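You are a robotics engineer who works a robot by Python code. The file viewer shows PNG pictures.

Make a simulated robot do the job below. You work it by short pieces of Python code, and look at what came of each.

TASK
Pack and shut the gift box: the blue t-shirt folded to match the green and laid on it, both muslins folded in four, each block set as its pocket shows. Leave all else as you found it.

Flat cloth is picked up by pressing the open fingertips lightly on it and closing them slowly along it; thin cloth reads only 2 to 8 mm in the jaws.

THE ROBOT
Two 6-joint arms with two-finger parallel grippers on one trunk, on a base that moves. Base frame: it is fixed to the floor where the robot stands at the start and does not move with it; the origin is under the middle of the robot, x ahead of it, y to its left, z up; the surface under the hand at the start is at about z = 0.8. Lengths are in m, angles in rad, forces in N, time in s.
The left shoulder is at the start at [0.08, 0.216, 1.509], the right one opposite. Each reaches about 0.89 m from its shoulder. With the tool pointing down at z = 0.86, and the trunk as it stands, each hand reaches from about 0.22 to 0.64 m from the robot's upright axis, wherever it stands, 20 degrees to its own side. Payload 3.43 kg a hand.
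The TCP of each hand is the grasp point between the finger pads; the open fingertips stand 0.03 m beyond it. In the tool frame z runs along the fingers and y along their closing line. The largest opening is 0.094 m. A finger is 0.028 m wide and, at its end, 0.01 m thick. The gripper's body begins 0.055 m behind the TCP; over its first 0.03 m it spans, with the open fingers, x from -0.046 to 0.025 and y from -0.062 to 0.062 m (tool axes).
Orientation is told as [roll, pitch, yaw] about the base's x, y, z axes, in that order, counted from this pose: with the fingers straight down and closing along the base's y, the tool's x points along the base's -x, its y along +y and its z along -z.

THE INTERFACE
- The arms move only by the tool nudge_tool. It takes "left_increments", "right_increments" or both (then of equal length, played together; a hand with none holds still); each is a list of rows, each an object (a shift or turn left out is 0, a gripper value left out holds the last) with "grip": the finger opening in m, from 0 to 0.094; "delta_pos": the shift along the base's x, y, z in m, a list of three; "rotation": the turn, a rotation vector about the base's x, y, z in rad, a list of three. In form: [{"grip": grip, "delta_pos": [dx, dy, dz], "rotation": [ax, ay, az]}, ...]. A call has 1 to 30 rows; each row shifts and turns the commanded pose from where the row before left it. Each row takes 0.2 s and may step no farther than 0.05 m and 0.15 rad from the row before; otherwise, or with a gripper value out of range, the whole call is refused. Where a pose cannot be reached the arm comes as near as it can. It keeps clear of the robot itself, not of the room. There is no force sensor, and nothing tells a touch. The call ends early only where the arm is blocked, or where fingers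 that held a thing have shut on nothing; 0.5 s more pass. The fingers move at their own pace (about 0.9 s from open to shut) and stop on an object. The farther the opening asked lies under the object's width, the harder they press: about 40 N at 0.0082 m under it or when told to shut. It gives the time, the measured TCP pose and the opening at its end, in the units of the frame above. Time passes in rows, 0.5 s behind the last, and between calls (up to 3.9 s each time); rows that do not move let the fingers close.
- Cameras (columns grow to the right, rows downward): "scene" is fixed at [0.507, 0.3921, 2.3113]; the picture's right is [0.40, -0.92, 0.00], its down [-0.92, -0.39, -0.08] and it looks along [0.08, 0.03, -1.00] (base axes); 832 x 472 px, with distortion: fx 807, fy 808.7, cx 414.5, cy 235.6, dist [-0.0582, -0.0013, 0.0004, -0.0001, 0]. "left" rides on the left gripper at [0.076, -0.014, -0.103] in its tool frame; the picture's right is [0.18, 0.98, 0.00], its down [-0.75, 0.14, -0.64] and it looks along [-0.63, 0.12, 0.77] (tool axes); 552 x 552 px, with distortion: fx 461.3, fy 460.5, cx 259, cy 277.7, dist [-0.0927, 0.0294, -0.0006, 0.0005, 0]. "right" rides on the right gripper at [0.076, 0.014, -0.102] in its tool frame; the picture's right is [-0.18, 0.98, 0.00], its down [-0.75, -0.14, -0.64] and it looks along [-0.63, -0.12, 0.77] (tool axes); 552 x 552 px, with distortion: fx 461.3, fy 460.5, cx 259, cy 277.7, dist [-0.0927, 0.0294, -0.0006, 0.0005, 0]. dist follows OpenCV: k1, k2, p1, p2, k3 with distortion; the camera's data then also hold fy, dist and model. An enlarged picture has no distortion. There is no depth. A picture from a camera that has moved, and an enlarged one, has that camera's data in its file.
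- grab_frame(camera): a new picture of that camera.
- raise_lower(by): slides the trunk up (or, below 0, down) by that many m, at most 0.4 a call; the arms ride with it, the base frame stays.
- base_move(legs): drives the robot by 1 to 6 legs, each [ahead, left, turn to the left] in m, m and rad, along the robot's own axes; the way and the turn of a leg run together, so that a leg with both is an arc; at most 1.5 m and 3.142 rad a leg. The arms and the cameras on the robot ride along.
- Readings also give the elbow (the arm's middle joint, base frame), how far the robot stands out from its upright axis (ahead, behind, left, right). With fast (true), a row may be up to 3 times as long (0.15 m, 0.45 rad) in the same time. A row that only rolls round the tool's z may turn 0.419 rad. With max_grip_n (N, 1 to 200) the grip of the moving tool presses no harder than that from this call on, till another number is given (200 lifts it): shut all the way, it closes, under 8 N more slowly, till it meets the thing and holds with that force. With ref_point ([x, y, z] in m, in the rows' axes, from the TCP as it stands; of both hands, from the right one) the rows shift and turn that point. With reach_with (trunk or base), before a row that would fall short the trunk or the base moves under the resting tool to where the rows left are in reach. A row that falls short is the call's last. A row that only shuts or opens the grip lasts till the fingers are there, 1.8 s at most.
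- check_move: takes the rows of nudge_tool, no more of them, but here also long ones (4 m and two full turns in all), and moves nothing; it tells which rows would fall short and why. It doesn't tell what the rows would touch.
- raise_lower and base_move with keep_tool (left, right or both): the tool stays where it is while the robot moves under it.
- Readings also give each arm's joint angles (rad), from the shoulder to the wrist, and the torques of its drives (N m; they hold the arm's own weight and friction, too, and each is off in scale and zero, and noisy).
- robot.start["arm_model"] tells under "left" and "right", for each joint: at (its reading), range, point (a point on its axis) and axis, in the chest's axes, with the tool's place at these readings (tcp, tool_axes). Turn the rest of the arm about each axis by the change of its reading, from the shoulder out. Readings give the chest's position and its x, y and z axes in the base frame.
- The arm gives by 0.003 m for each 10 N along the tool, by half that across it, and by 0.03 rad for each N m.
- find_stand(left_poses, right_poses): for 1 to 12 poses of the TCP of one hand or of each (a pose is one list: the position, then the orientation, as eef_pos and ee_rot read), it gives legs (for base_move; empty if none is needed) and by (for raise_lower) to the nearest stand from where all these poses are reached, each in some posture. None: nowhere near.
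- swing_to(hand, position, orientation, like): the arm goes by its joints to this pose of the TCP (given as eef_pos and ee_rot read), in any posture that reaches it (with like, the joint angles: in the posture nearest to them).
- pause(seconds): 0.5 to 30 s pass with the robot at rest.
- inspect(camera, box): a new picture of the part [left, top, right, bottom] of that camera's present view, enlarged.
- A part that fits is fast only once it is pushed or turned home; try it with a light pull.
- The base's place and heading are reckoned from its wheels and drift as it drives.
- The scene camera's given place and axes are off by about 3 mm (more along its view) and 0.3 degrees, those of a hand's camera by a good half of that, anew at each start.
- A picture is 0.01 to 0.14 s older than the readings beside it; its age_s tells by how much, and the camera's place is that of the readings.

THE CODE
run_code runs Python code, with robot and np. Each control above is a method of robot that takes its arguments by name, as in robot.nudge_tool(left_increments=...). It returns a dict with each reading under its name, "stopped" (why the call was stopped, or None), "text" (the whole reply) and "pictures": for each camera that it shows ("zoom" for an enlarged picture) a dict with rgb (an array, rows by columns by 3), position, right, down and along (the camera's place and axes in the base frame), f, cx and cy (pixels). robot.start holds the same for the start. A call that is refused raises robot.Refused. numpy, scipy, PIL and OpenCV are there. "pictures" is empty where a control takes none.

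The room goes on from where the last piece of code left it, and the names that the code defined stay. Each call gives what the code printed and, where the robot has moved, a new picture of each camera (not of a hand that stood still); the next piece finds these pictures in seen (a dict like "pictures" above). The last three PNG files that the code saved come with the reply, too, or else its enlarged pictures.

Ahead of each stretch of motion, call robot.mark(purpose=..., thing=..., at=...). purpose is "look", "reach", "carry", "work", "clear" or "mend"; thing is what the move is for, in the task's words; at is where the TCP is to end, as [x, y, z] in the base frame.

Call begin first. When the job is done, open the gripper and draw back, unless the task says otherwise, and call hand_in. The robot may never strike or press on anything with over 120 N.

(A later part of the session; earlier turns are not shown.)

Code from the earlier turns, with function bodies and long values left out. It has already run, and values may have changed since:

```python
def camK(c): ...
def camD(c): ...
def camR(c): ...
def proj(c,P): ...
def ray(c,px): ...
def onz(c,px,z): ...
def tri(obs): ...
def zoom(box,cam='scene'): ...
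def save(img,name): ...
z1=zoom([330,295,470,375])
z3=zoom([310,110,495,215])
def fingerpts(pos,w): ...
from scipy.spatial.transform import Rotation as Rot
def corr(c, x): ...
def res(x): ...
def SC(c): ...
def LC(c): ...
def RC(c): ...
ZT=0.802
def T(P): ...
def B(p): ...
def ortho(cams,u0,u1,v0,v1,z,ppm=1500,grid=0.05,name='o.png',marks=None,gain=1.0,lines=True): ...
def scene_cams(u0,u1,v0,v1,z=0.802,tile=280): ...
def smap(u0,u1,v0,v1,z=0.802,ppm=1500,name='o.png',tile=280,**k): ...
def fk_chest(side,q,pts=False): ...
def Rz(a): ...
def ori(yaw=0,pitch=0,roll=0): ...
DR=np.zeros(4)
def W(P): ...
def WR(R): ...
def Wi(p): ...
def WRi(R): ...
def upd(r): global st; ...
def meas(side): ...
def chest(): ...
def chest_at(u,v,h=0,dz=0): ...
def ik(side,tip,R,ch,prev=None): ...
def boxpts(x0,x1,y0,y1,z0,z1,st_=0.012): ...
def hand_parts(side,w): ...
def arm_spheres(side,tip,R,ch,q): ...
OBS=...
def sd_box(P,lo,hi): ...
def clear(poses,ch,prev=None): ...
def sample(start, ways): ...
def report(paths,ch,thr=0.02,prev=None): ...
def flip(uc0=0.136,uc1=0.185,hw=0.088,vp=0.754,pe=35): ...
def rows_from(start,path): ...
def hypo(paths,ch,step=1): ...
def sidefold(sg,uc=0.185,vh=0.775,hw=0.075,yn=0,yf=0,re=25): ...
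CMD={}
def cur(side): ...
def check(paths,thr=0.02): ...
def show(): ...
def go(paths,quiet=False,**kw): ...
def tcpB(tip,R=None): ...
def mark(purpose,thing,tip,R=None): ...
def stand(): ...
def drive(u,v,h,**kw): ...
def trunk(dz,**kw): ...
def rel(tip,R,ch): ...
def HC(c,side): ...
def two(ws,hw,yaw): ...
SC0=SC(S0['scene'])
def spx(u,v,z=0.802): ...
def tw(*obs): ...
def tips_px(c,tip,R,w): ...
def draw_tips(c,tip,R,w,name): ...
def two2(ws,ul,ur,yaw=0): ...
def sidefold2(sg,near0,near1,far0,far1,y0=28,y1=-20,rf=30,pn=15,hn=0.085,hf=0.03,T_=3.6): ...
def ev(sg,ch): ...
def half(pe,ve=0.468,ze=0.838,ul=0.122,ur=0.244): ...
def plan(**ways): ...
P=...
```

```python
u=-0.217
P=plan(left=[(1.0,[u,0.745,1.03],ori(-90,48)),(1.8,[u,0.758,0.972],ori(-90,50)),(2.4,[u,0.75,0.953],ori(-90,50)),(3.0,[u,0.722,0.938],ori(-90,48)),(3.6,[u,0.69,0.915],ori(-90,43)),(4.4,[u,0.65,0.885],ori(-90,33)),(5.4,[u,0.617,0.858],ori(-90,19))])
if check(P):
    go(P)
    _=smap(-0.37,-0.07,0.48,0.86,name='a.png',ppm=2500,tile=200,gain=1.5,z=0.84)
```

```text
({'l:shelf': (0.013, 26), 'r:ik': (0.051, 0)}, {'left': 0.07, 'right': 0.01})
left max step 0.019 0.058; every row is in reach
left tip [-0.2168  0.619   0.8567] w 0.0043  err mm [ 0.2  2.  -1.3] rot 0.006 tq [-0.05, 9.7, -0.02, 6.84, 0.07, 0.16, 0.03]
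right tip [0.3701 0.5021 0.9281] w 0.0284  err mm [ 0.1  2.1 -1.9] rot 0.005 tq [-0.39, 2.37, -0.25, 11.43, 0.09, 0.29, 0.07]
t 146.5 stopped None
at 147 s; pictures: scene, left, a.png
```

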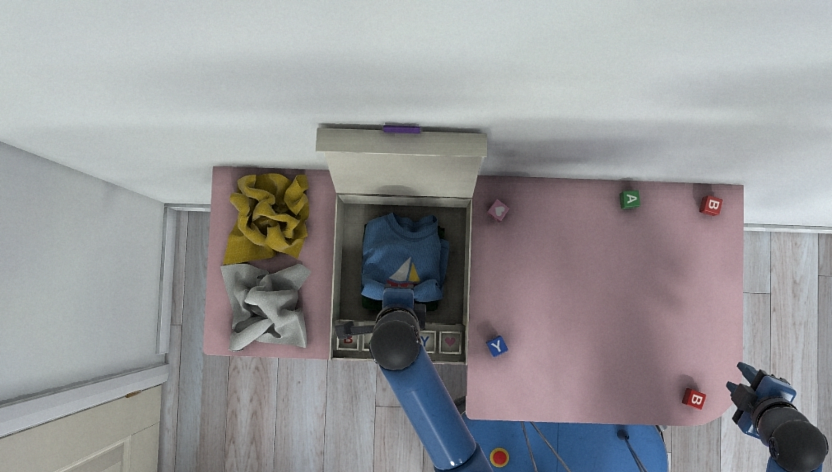

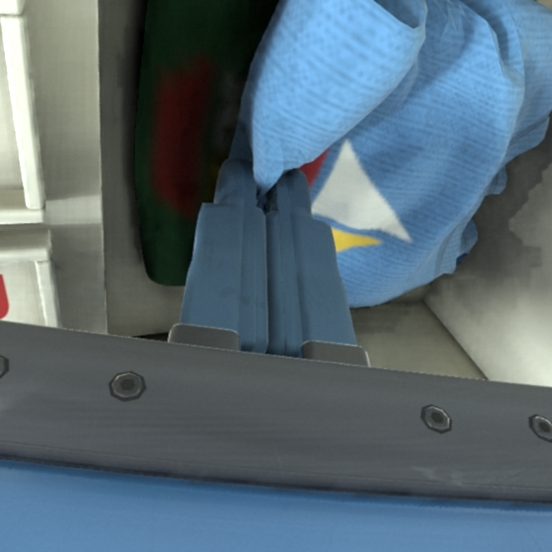

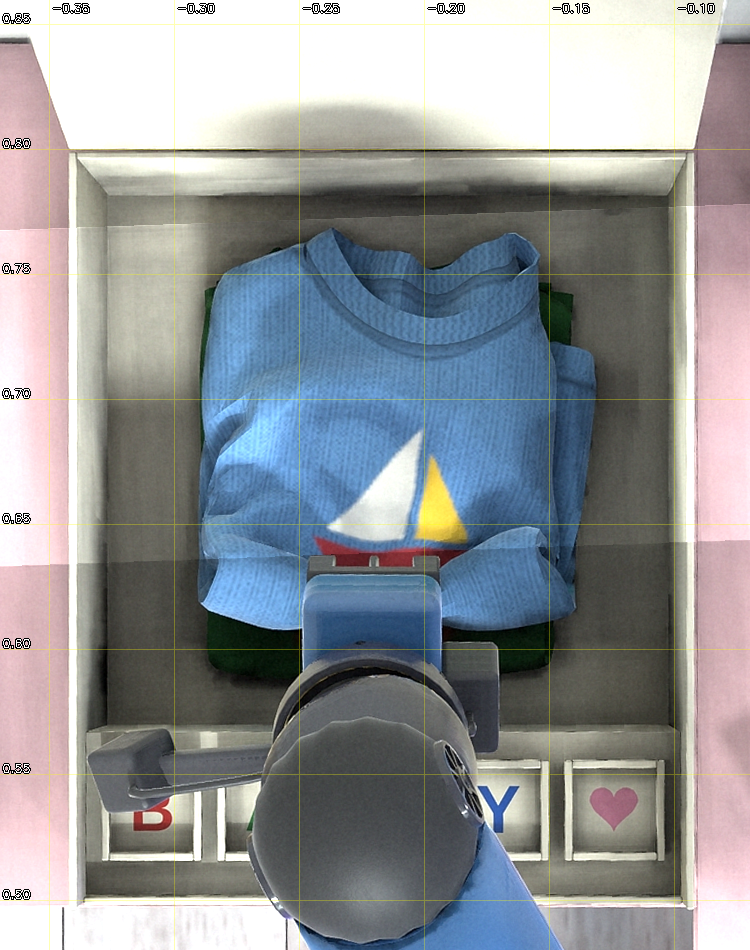

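```python
P=plan(left=[(0.8,[u,0.612,0.843],ori(-90,10)),(1.6,[u,0.611,0.843],ori(-90,5),0.024),(2.0,),(3.0,[u,0.609,0.90],ori(-90,8),0.03),(3.6,[u-0.01,0.60,0.95],ori(-88,16),0.03)])
if check(P):
    mark('clear','folded blue t-shirt',[u-0.01,0.60,0.95],ori(-90));go(P)
    _=smap(-0.37,-0.07,0.48,0.86,name='a.png',ppm=2500,tile=200,gain=1.5,z=0.84)
```

```text
({'l:ik': (0.024, 17), 'l:shelf': (0.005, 11), 'r:ik': (0.051, 0)}, {'left': 0.07, 'right': 0.01})
left max step 0.02 0.061; every row is in reach
left tip [-0.2268  0.6016  0.9484] w 0.0299  err mm [ 0.2  1.6 -1.6] rot 0.005 tq [-0.3, 10.25, -0.05, 6.27, 0.08, 0.51, 0.03]
right tip [0.3701 0.5019 0.9282] w 0.0284  err mm [ 0.1  1.9 -1.8] rot 0.005 tq [0.21, 2.41, 0.05, 11.2, -0.08, 0.17, 0.01]
t 150.5 stopped None
at 150 s; pictures: scene, left, a.png
```

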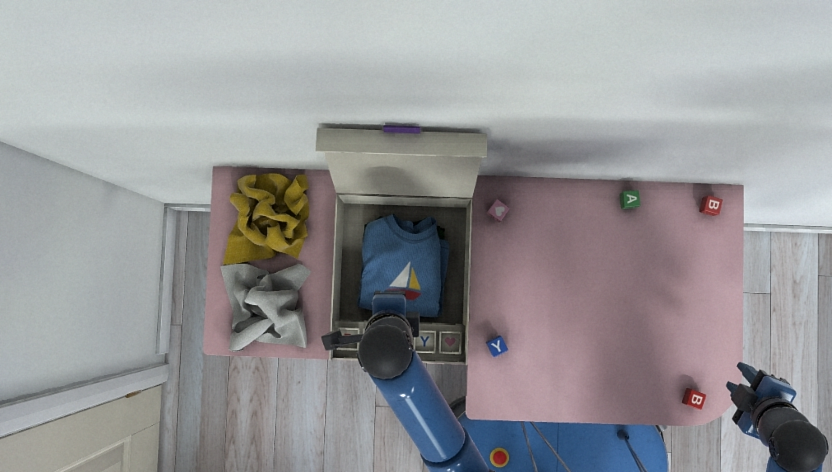

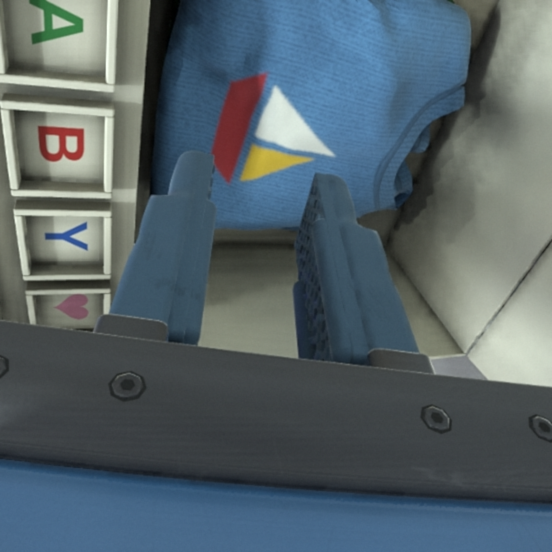

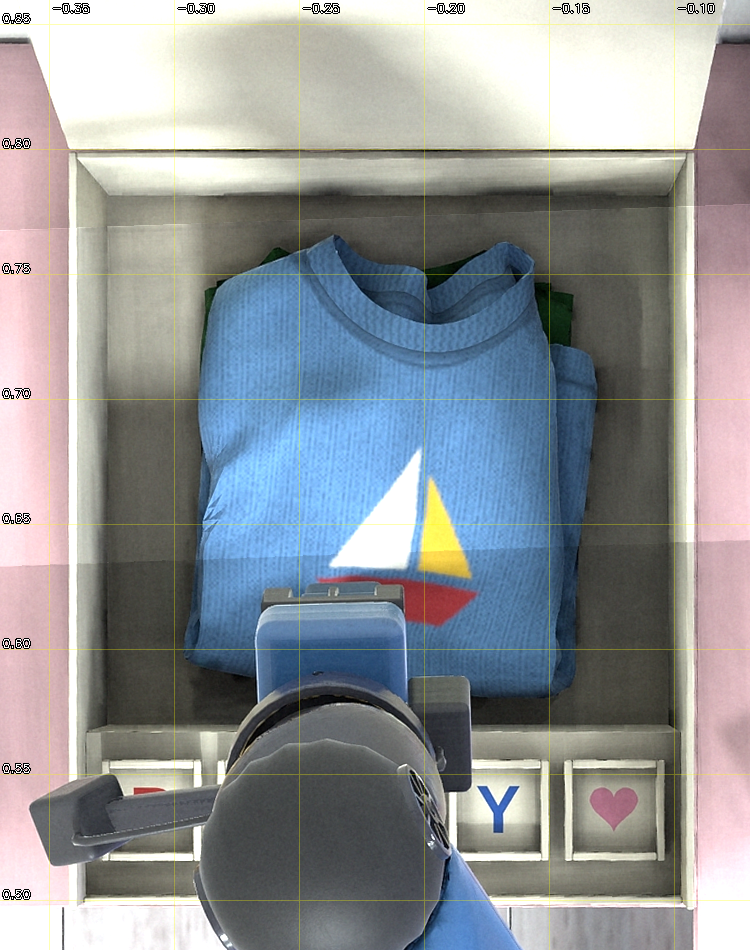

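```python
c=HC(seen['left'],'left')
f=lambda x,y:spx(-0.37+x/2500,0.86-y/2500,0.84)
for a,b in[((335,156),(421,448)),((277,85),(329,568)),((240,182),(472,579)),((462,111),(335,235))]: print(tw((c,a),f(*b)))
zp1=zoom([0,0,190,190],'left');zp2=zoom([0,150,190,340],'left')
_=ortho([HC(zp1,'left'),HC(zp2,'left')],-0.30,-0.09,0.50,0.59,0.894,ppm=5000,grid=0.01,name='a.png')
_=ortho([SC(z1)],-0.34,-0.09,0.49,0.59,0.894,ppm=5000,grid=0.01,name='b.png',gain=1.4)
```

```text
(array([-0.2016,  0.6803,  0.8547]), array([0.0003, 0.0003]))
(array([-0.2379,  0.6329,  0.8609]), array([0.0005, 0.0005]))
(array([-0.1811,  0.6282,  0.8549]), array([0.0002, 0.0002]))
(array([-0.2351,  0.7656,  0.8408]), array([0.0009, 0.0009]))
at 150 s; pictures: a.png, b.png
```

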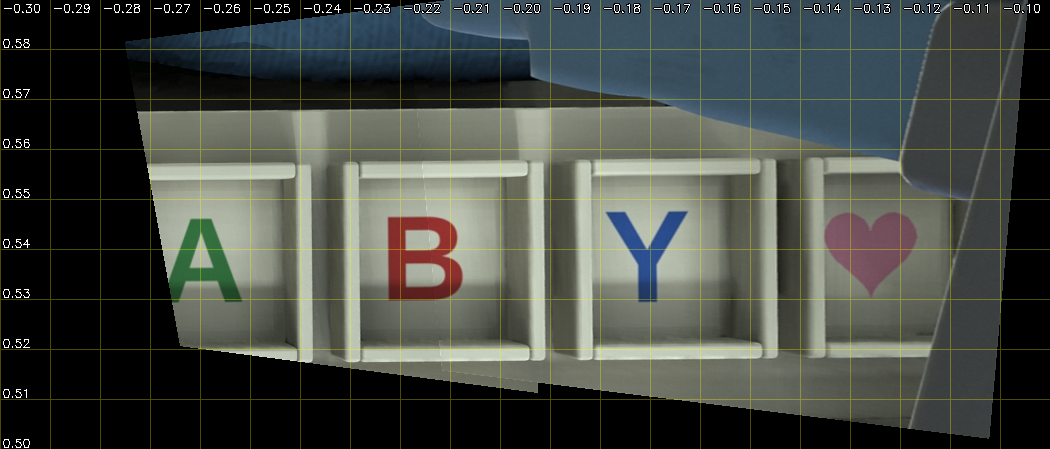

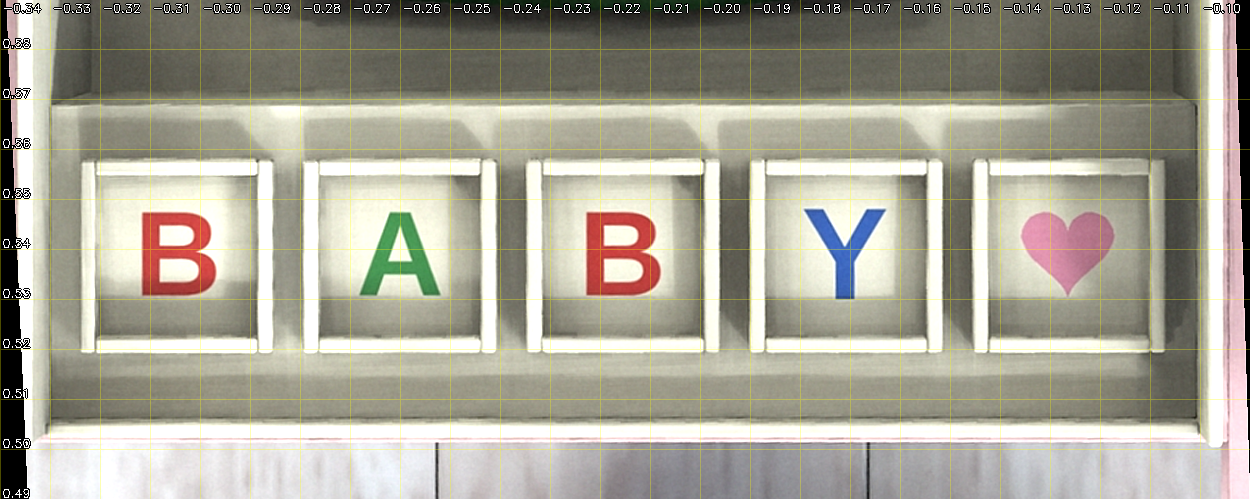

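```python
_=smap(-0.59,-0.36,0.48,0.69,name='a.png',ppm=4500,tile=140,gain=1.4,z=0.815,grid=0.02,lines=False)
_=smap(-0.59,-0.36,0.64,0.86,name='b.png',ppm=4500,tile=140,gain=1.7,z=0.815,grid=0.02,lines=False)
print(T(onz(SC0,[(180,212),(168,360),(160,470),(175,300)],0.0)))
```

```text
[[-0.8835  0.8356  0.    ]
 [-0.8944  0.4105  0.    ]
 [-0.9016  0.0996  0.    ]
 [-0.8835  0.582   0.    ]]
at 150 s; pictures: a.png, b.png
```

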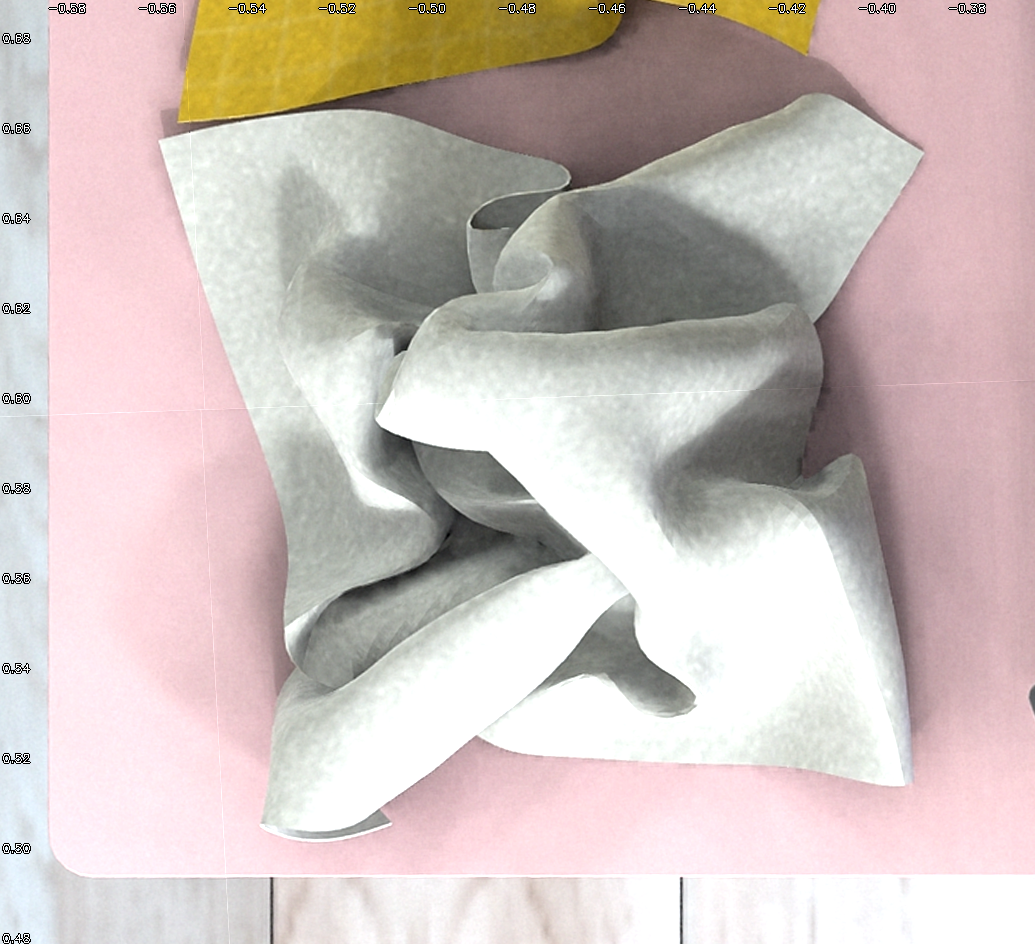

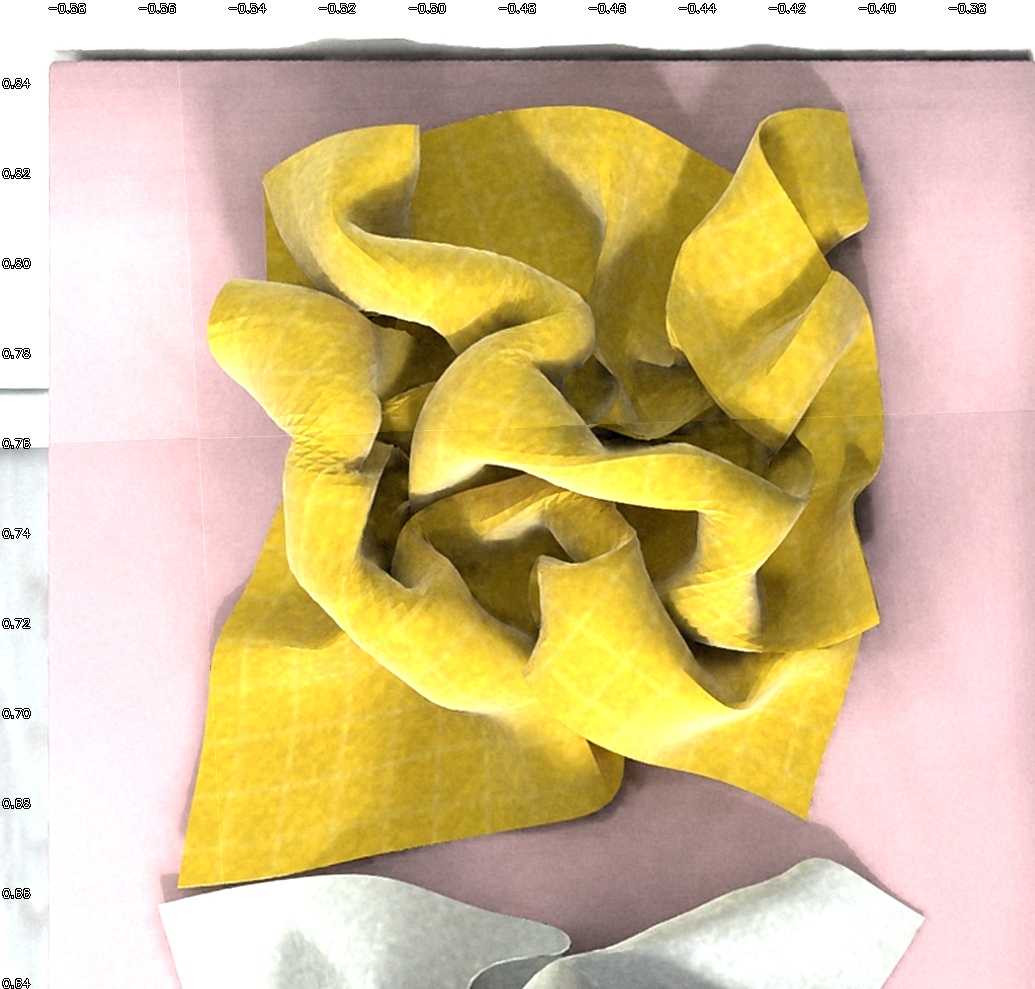

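```python
zq=zoom([380,270,540,400],'left');zs=zoom([425,175,495,215])
```

```text
at 150 s; pictures: 289_zoom.png, 290_zoom.png
```

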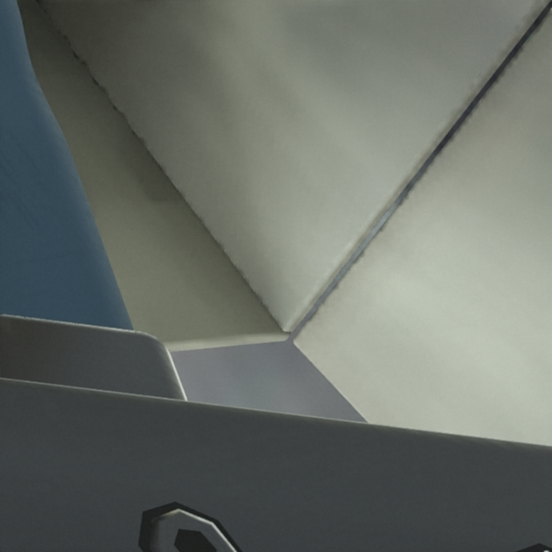

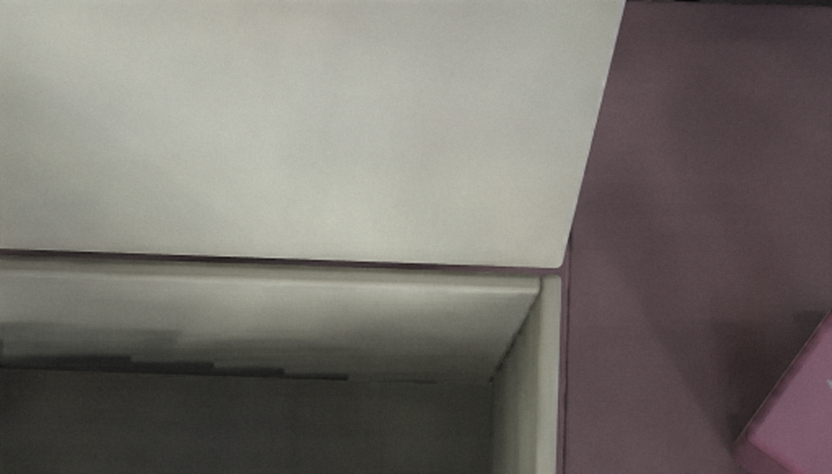

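```python
cq=HC(zq,'left')
print('rim outer corner',tw((cq,(291,337)),(SC(zs),(561,276))))
print('lid corner',tw((cq,(293,343)),(SC(zs),(563,267))))
# lid side edge lies in plane u=const
def onu(c,px,u):
    d=T(ray(c,px)[0]);p=T(c['position']);return p+d*(u-p[0])/d[0]
ul=tw((cq,(293,343)),(SC(zs),(563,267)))[0][0]
print(onu(cq,(293,343),ul),onu(cq,(367,423),ul))
for px in[(729,395),(773,215),(794,213),(796,107)]: print(px,onu(SC(z3),px,-0.0975))
for px in[(119,374),(63,191),(26,185),(33,82)]: print(px,onu(SC(z3),px,-0.3335))
```

```text
rim outer corner (array([-0.0987,  0.7893,  0.9261]), array([0.0017, 0.0017]))
lid corner (array([-0.0981,  0.7902,  0.927 ]), array([0.0012, 0.0012]))
[-0.0981  0.7921  0.9264] [-0.0981  0.7955  0.9471]
(729, 395) [-0.0975  0.7894  0.9246]
(773, 215) [-0.0975  0.8237  1.1294]
(794, 213) [-0.0975  0.809   1.2172]
(796, 107) [-0.0975  0.8426  1.213 ]
(119, 374) [-0.3335  0.7906  0.915 ]
(63, 191) [-0.3335  0.8265  1.1129]
(26, 185) [-0.3335  0.8118  1.2044]
(33, 82) [-0.3335  0.8452  1.1991]
at 150 s; pictures: none, as the robot has not moved
```

```python
ZR=0.926
for k in('boxL','boxR','boxB'): OBS[k][1][2]=ZR
OBS['flap']=([-.336,.806,1.195],[-.094,.85,1.22]);OBS['side']=([-2,-2,0],[-.875,2,3])
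def lean(R,deg):  # turn about the closing axis; + lifts the camera side
    return R@Rot.from_rotvec([0,np.radians(deg),0]).as_matrix()
Rt=lean(ori(55),7);print((Rt@[.085,0,-.127]),(ori(55)@[.085,0,-.127]))
ch3=chest_at(-0.43,0.19,0,-0.02)
gL=(np.array([-0.537,0.6416,0.803]),lean(ori(-78),7),0.03);gR=(np.array([-0.41,0.648,0.803]),lean(ori(55),7),0.03)
o,_=clear({'left':gL,'right':gR},ch3);print({k:round(v,3) for k,v in o.items() if v<0.05 or 'ik' in k})
for z,v,p in((1.2,0.68,45),(1.24,0.70,50),(1.24,0.68,45)):
    o,_=clear({'left':(np.array([-0.56,v,z]),ori(-90,p),0),'right':(np.array([-0.3,v,z]),ori(90,p),0)},ch3);print(z,v,p,{k:round(v,3) for k,v in o.items() if v<0.05 or 'ik' in k})
```

```text
[ 0.0564 -0.0395  0.1364] [ 0.0696 -0.0488  0.127 ]
{'l:ik': np.float64(0.578), 'l:tipz': -0.001, 'r:ik': np.float64(0.606), 'r:boxL': 0.011, 'r:shelf': 0.04, 'r:tipz': -0.001, 'arms': -0.017}
1.2 0.68 45 {'l:ik': np.float64(0.06), 'r:ik': np.float64(0.06)}
1.24 0.7 50 {'l:ik': np.float64(0.046), 'r:ik': np.float64(0.046)}
1.24 0.68 45 {'l:ik': np.float64(0.013), 'r:ik': np.float64(0.013)}
at 150 s; pictures: none, as the robot has not moved
```

```python
gL=(np.array([-0.537,0.6416,0.803]),lean(ori(-78),-6),0.03);gR=(np.array([-0.41,0.648,0.803]),lean(ori(55),6),0.03)
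o,_=clear({'left':gL,'right':gR},ch3);print({k:round(v,3) for k,v in o.items() if v<0.05 or 'ik' in k})
mark('reach','grey muslin',[-0.545,0.625,0.87],gL[1])
trunk(-0.02)
su,sv,_,_=stand();du,dv=su+0.43,sv-0.19
P=plan(left=[(1.2,[-0.10,0.58,1.03],ori(-85,8)),(2.4,[-0.555+du,0.62+dv,0.975],gL[1],0.03)],right=[(2.0,[-0.41+du,0.62+dv,0.975],gR[1],0.03),(2.4,)])
if check(P):
    go(P)
    drive(-0.43,0.19,0);show()
```

```text
{'l:ik': np.float64(0.663), 'l:tipz': -0.0, 'r:ik': np.float64(0.612), 'r:boxL': 0.009, 'r:shelf': 0.037, 'r:tipz': -0.0, 'arms': 0.029}
stand [ 0.1819  0.1413  0.2432 -0.0199] None
({'l:ik': (0.008, 4), 'r:ik': (-0.009, 7), 'r:body': (0.02, 2), 'arms': (0.048, 11)}, {'left': 0.11, 'right': 0.11})
left max step 0.033 0.042; right max step 0.028 0.067; every row is in reach
left tip [0.0556 0.5718 0.9757] w 0.0299  err mm [-1.4  0.5  0.7] rot 0.005 tq [0.14, 7.92, -0.01, 6.7, 0.12, 0.01, -0.02]
right tip [0.2021 0.5717 0.9752] w 0.0284  err mm [0.2 0.5 0.2] rot 0.005 tq [-0.39, 13.57, -0.9, 11.1, 0.06, -0.35, 0.05]
t 156.0 stopped None
stand [-0.4344  0.1924 -0.6735 -0.0214] None
left tip [-0.5497  0.6254  0.9755] w 0.0299  tq [-0.15, 9.12, -0.03, 6.73, 0.01, 0.07, 0.03]
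right tip [-0.4035  0.6233  0.9749] w 0.0284  tq [-0.06, 14.77, 0.25, 11.34, 0.2, -0.04, 0.06]
t 159.9 stopped None
at 160 s; pictures: scene, right, left
```

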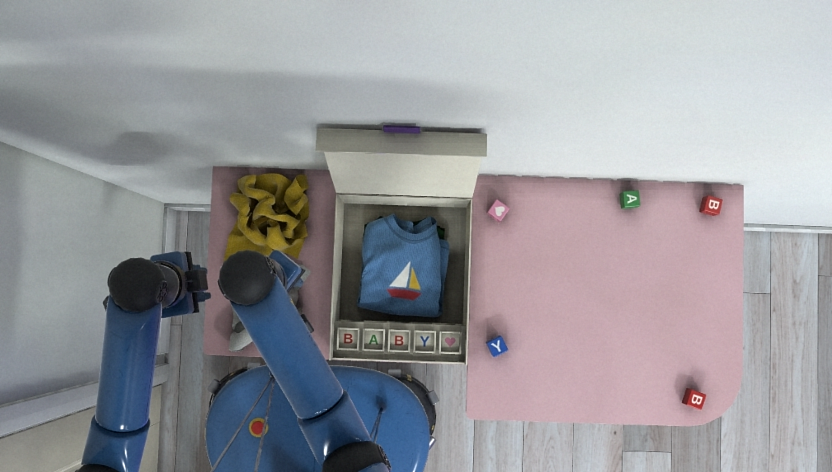

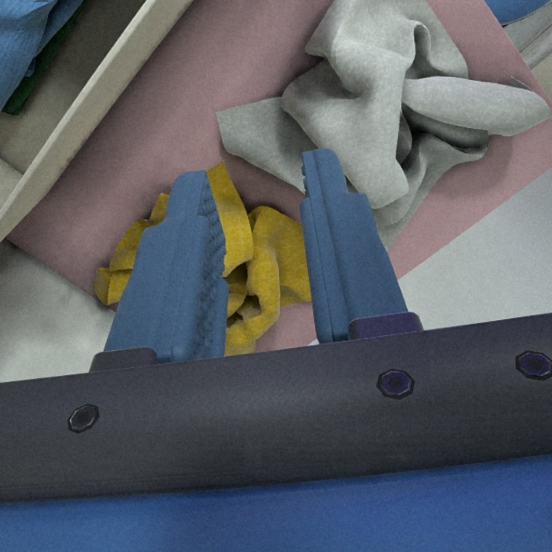

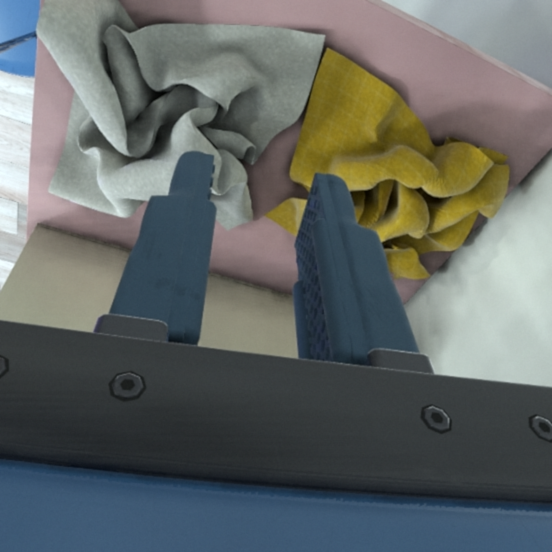

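```python
zl1=zoom([200,0,440,240],'left');zr1=zoom([180,60,340,220],'right');zl2=zoom([10,160,130,280],'left')
```

```text
at 160 s; pictures: 296_zoom.png, 297_zoom.png, 298_zoom.png
```

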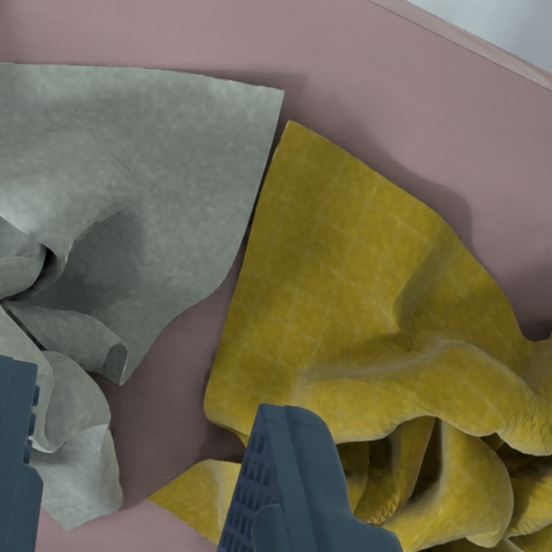

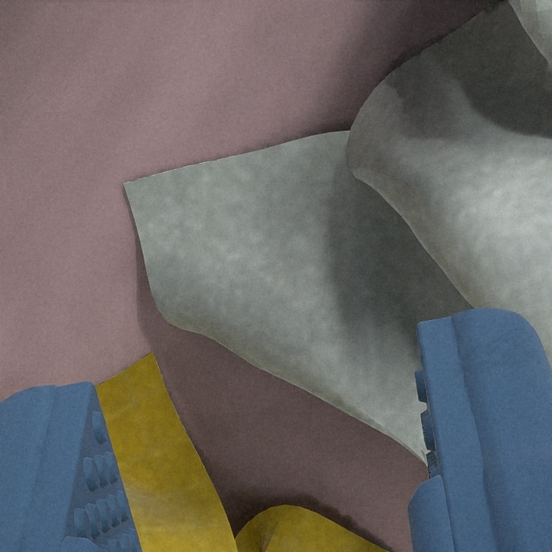

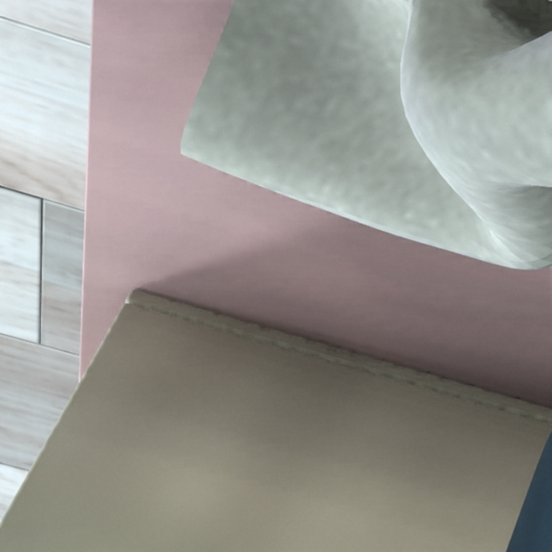

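```python
cl,cr,cl2=HC(zl1,'left'),HC(zr1,'right'),HC(zl2,'left')
fg=lambda x,y:spx(-0.59+x/4500,0.69-y/4500,0.815)
def sz(o,z): return T(onz(o[0],o[1],z))
p=tw((cl,(67,532)),(cr,(123,183)));print('gray TR',p,sz(fg(924,152),p[0][2]))
p=tw((cl,(148,498)),(cr,(153,351)));print('yel BR',p,sz(fg(808,55),p[0][2]))
print('box corner',T(onz(cl2,(136,288),ZT)),'ref -0.3325 0.5034')
for z in(0.803,0.808): print(z,'gray TL',T(onz(cl,(284,90),z)),sz(fg(159,141),z),'yel BL',T(onz(cl,(289,120),z)),sz(fg(178,122),z))
print('table edge',T(onz(cl2,[(93,0),(79,380)],ZT)),T(onz(cl,[(370,0),(551,90)],ZT)))
```

```text
gray TR (array([-0.3917,  0.6574,  0.8032]), array([0.0002, 0.0002])) [-0.3862  0.6566  0.8032]
yel BR (array([-0.4186,  0.6794,  0.8027]), array([0.0006, 0.0006])) [-0.4123  0.6784  0.8027]
box corner [-0.3376  0.5051  0.802 ] ref -0.3325 0.5034
0.803 gray TL [-0.5616  0.6607  0.803 ] [-0.5576  0.6591  0.803 ] yel BL [-0.5553  0.6656  0.803 ] [-0.5534  0.6633  0.803 ]
0.808 gray TL [-0.5628  0.6596  0.808 ] [-0.5564  0.6589  0.808 ] yel BL [-0.5567  0.6643  0.808 ] [-0.5521  0.6632  0.808 ]
table edge [[-0.401   0.4954  0.802 ]
 [-0.308   0.4955  0.802 ]] [[-0.5885  0.6712  0.802 ]
 [-0.5887  0.7274  0.802 ]]
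at 160 s; pictures: none, as the robot has not moved
```

```python
DR[:2]+=[0.0055,-0.0012];CMD.clear()
gL=(np.array([-0.538,0.642,0.8025]),lean(ori(-78),-3),0.03);gR=(np.array([-0.4043,0.653,0.8025]),lean(ori(59),5),0.03)
P=plan(left=[(1.4,gL[0]+[0,0,0.04],gL[1],0.03),(1.8,gL[0]+[0,0,0.022])],right=[(1.4,gR[0]+[0,0,0.04],gR[1],0.03),(1.8,gR[0]+[0,0,0.026])])
if check(P):
    go(P)
    cl=HC(zoom([130,20,410,300],'left'),'left');cr=HC(zoom([110,20,390,300],'right'),'right')
    draw_tips(cl,gL[0]+[0,0,.001],gL[1],0.03,'a.png');draw_tips(cr,gR[0]+[0,0,.001],gR[1],0.03,'b.png')
```

```text
({'l:ik': (0.141, 0), 'r:ik': (0.056, 0), 'arms': (0.033, 7)}, {'left': 0.08, 'right': 0.1})
left max step 0.023 0.011; right max step 0.024 0.016; every row is in reach
left tip [-0.5399  0.6435  0.8252] w 0.0299  err mm [-1.9  1.5  0.7] rot 0.006 tq [-0.04, 9.48, -0.04, 6.88, 0.08, -0.13, 0.03]
right tip [-0.4062  0.6551  0.8291] w 0.0284  err mm [-1.9  2.1  0.6] rot 0.006 tq [-0.64, 17.24, -0.36, 9.68, 0.05, -0.31, 0.11]
t 162.7 stopped None
at 163 s; pictures: scene, right, left, a.png, b.png
```

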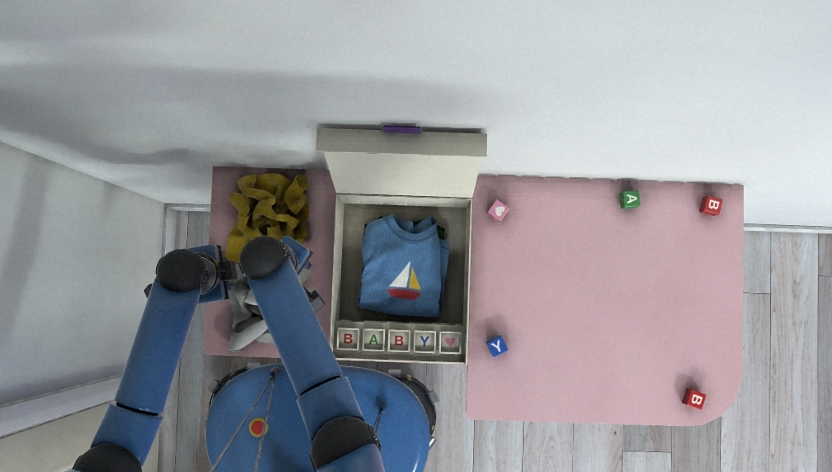

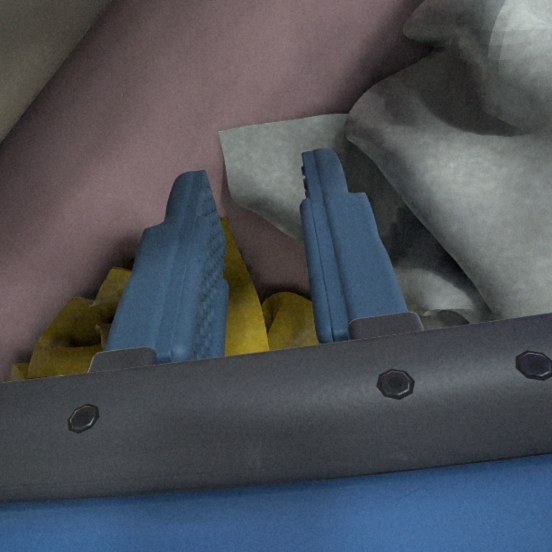

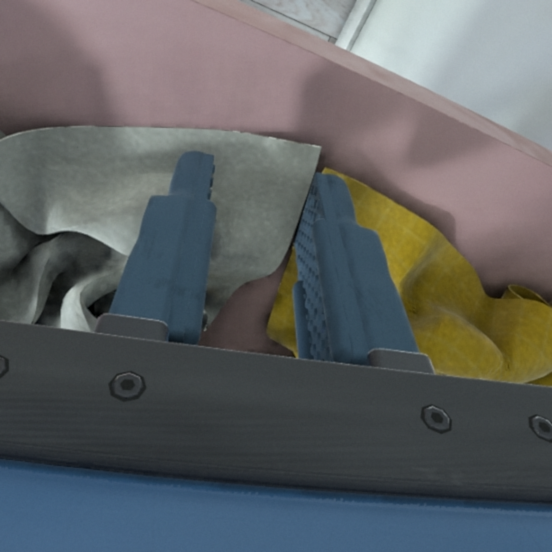

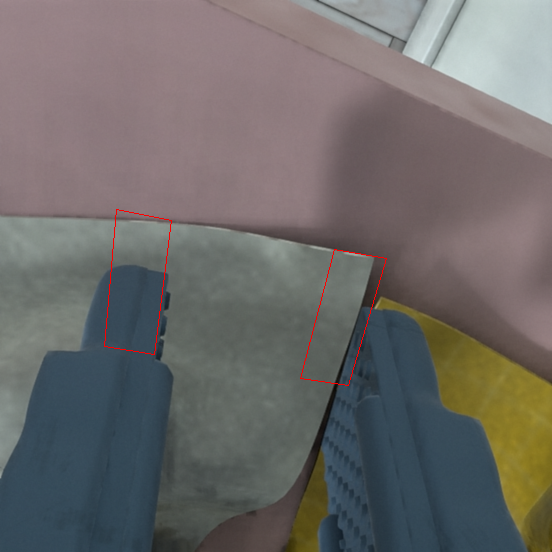

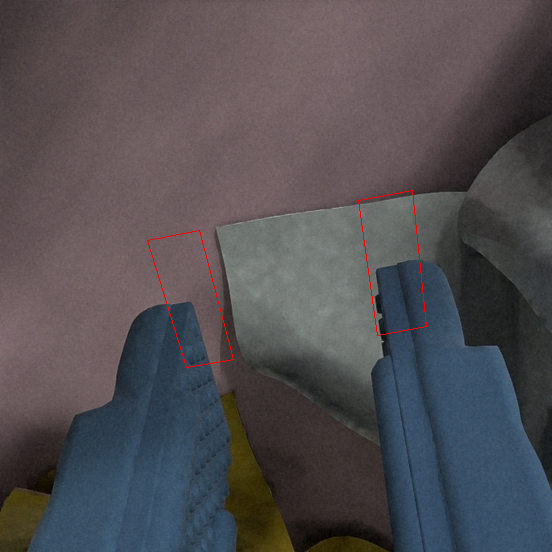

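```python
CMD.clear()
nL=np.array([-0.208,0.978,0]);nR=np.array([0.515,0.857,0])
a=gL[0]+[0,-0.0005,-0.001];b=gR[0]+[0,0,-0.0007]
P=plan(left=[(0.9,a),(1.2,),(2.8,a-0.008*nL,None,0.0),(3.2,)],right=[(0.9,b),(1.2,),(2.8,b-0.010*nR,None,0.0),(3.2,)])
if check(P):
    go(P,max_grip_n=25)
    za=zoom([160,100,400,340],'left');zb_=zoom([140,100,380,340],'right')
```

```text
({'l:tipz': (-0.001, 4), 'r:boxL': (0.006, 4), 'r:tipz': (-0.002, 4), 'arms': (0.026, 13)}, {'left': 0.03, 'right': 0.04})
left max step 0.007 0.0; right max step 0.008 0.0; every row is in reach
left tip [-0.536   0.6343  0.802 ] w 0.0014  err mm [0.4 0.6 0.5] rot 0.004 tq [0.16, 9.51, -0.05, 6.3, 0.08, -0.02, 0.01]
right tip [-0.4094  0.6448  0.8026] w 0.0022  err mm [0.1 0.4 0.8] rot 0.012 tq [-0.03, 15.26, -0.11, 8.32, 0.14, -0.17, 0.08]
t 167.4 stopped None
at 167 s; pictures: scene, right, left, 306_zoom.png, 307_zoom.png
```

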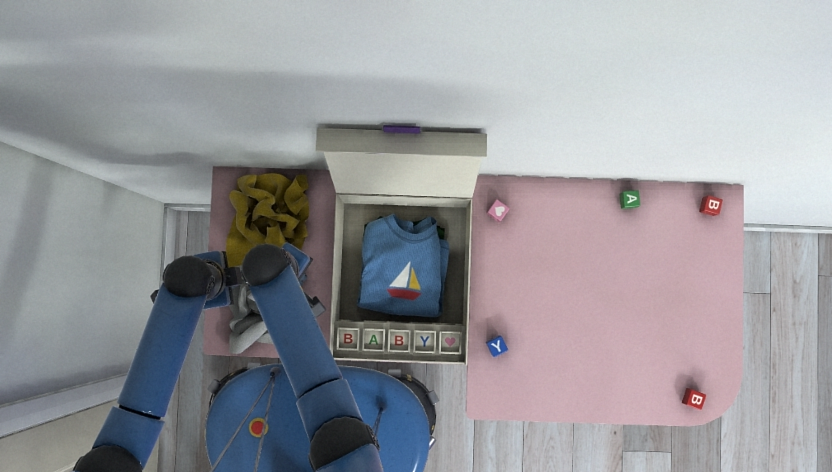

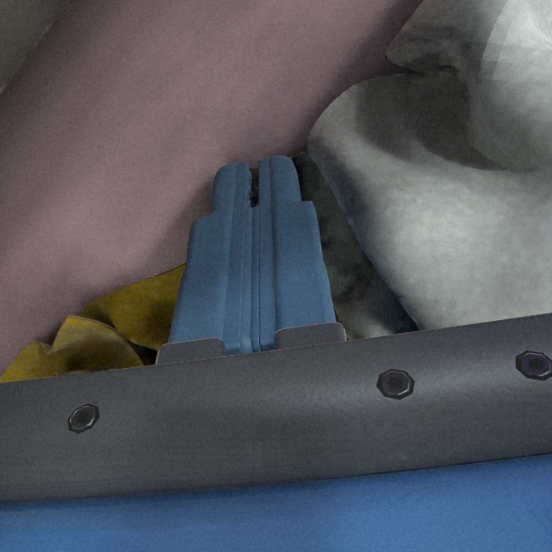

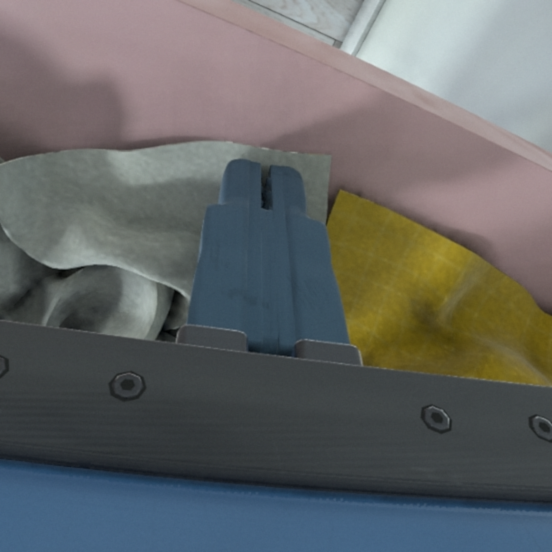

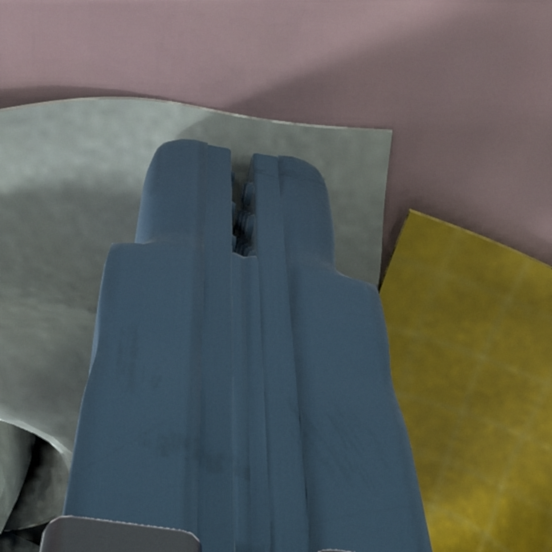

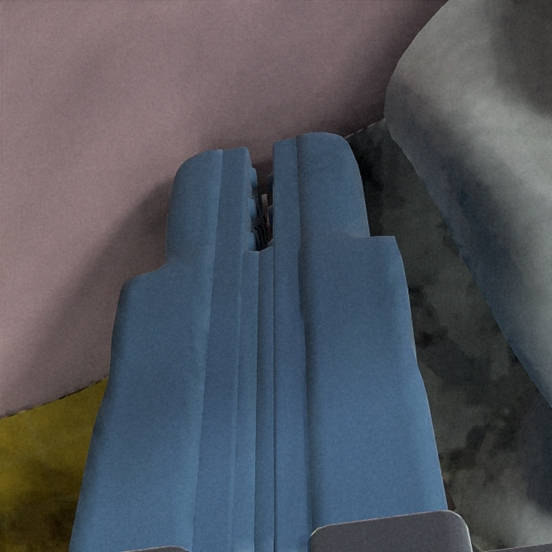

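```python
c=HC(za,'left');print(T(onz(c,[(392,129),(381,290),(410,208),(120,97)],0.803)))
a=np.array([-0.538,0.6405,0.8003])
P=plan(left=[(0.4,[-0.536,0.635,0.808],None,0.0),(1.4,a+[0,0,0.008],ori(-78),0.03),(1.8,a+[0,0,0.006]),(2.4,a),(2.6,)],right=[(1.4,[-0.408,0.645,0.82],lean(ori(59),1)),(2.6,)])
if check(P):
    mark('mend','grey muslin',a,ori(-78));go(P)
```

```text
[[-0.5609  0.6484  0.803 ]
 [-0.5369  0.6597  0.803 ]
 [-0.5511  0.6567  0.803 ]
 [-0.5511  0.6134  0.803 ]]
({'l:tipz': (-0.002, 11), 'r:boxL': (0.008, 0), 'r:tipz': (0.001, 0), 'arms': (0.028, 0)}, {'left': 0.02, 'right': 0.03})
left max step 0.004 0.017; right max step 0.004 0.015; every row is in reach
left tip [-0.5375  0.6409  0.8016] w 0.0302  err mm [0.5 0.4 1.3] rot 0.005 tq [-0.59, 8.65, -0.05, 5.63, 0.03, -0.09, 0.03]
right tip [-0.4077  0.6447  0.82  ] w 0.0022  err mm [ 0.3 -0.3  0. ] rot 0.006 tq [-0.01, 16.09, -0.33, 10.36, 0.2, -0.17, 0.19]
t 171.6 stopped None
at 172 s; pictures: scene, right, left
```

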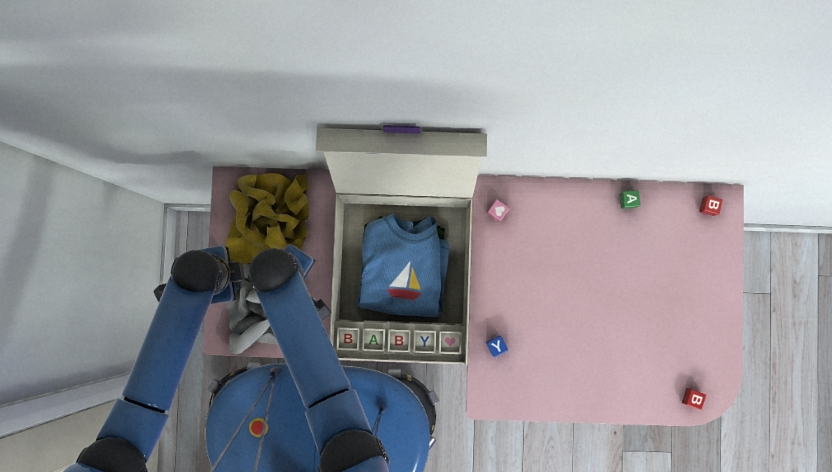

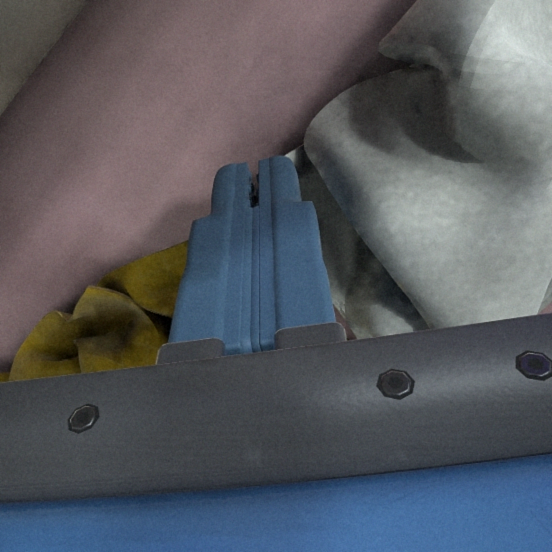

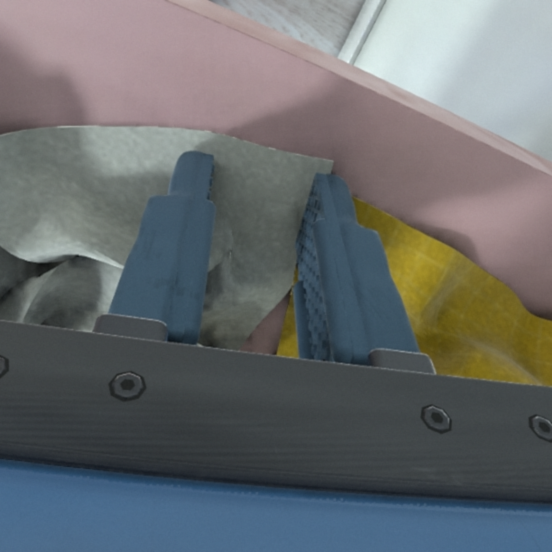

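```python
a2=a+[0,0,-0.0005]
P=plan(left=[(0.2,a2),(2.2,a2-0.006*nL,None,0.0),(2.6,)])
go(P,max_grip_n=25)
za=zoom([160,100,400,340],'left')
```

```text
left tip [-0.5359  0.6364  0.8018] w 0.0018  err mm [0.8 1.7 2. ] rot 0.003 tq [0.38, 8.02, -0.08, 4.64, -0.13, -0.32, -0.01]
right tip [-0.4074  0.6446  0.82  ] w 0.0022  err mm [ 0.6 -0.4  0. ] rot 0.006 tq [0.29, 15.63, -0.93, 11.5, 0.08, -0.24, 0.04]
t 175.6 stopped None
at 176 s; pictures: scene, left, 313_zoom.png
```

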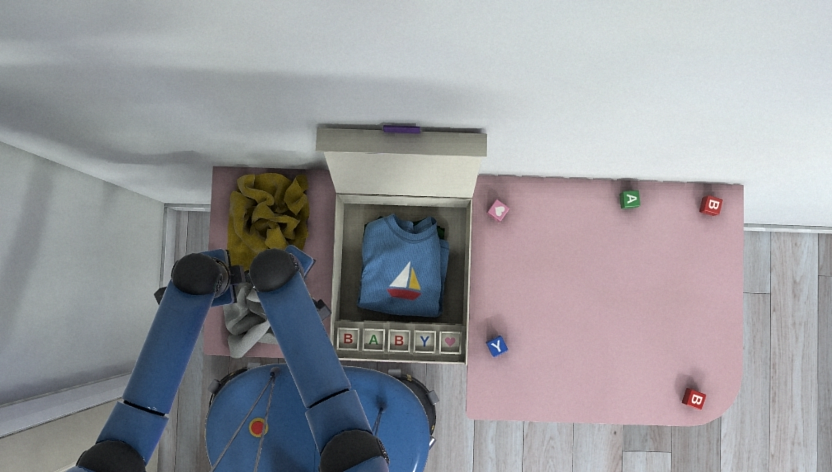

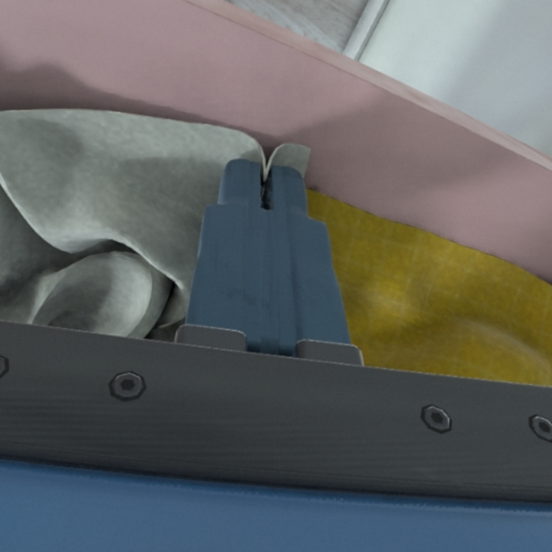

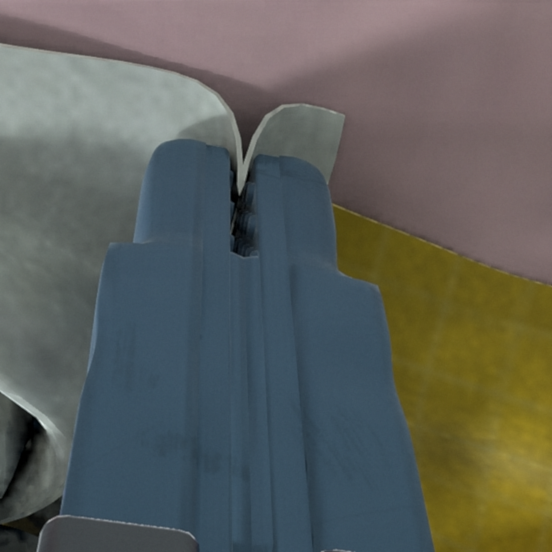

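```python
P=plan(left=[(0.6,[-0.537,0.634,0.825]),(2.2,[-0.56,0.615,0.93],ori(-88,3))],right=[(0.6,[-0.408,0.64,0.835]),(2.2,[-0.40,0.615,0.93],ori(85,3))])
if check(P):
    mark('carry','grey muslin',[-0.56,0.615,0.93],ori(-88));go(P)
```

```text
({'l:tipz': (0.004, 0), 'arms': (0.032, 1)}, {'left': 0.07, 'right': 0.08})
left max step 0.017 0.032; right max step 0.016 0.08; every row is in reach
left tip [-0.559   0.6148  0.9301] w 0.0018  err mm [ 1.  -0.2  0.1] rot 0.007 tq [0.05, 8.58, -0.06, 6.65, 0.0, 0.04, 0.0]
right tip [-0.3996  0.6143  0.9306] w 0.0022  err mm [ 0.4 -0.7  0.6] rot 0.006 tq [-0.7, 13.03, 0.11, 11.29, 0.12, -0.2, -0.04]
t 178.3 stopped None
at 178 s; pictures: scene, right, left
```

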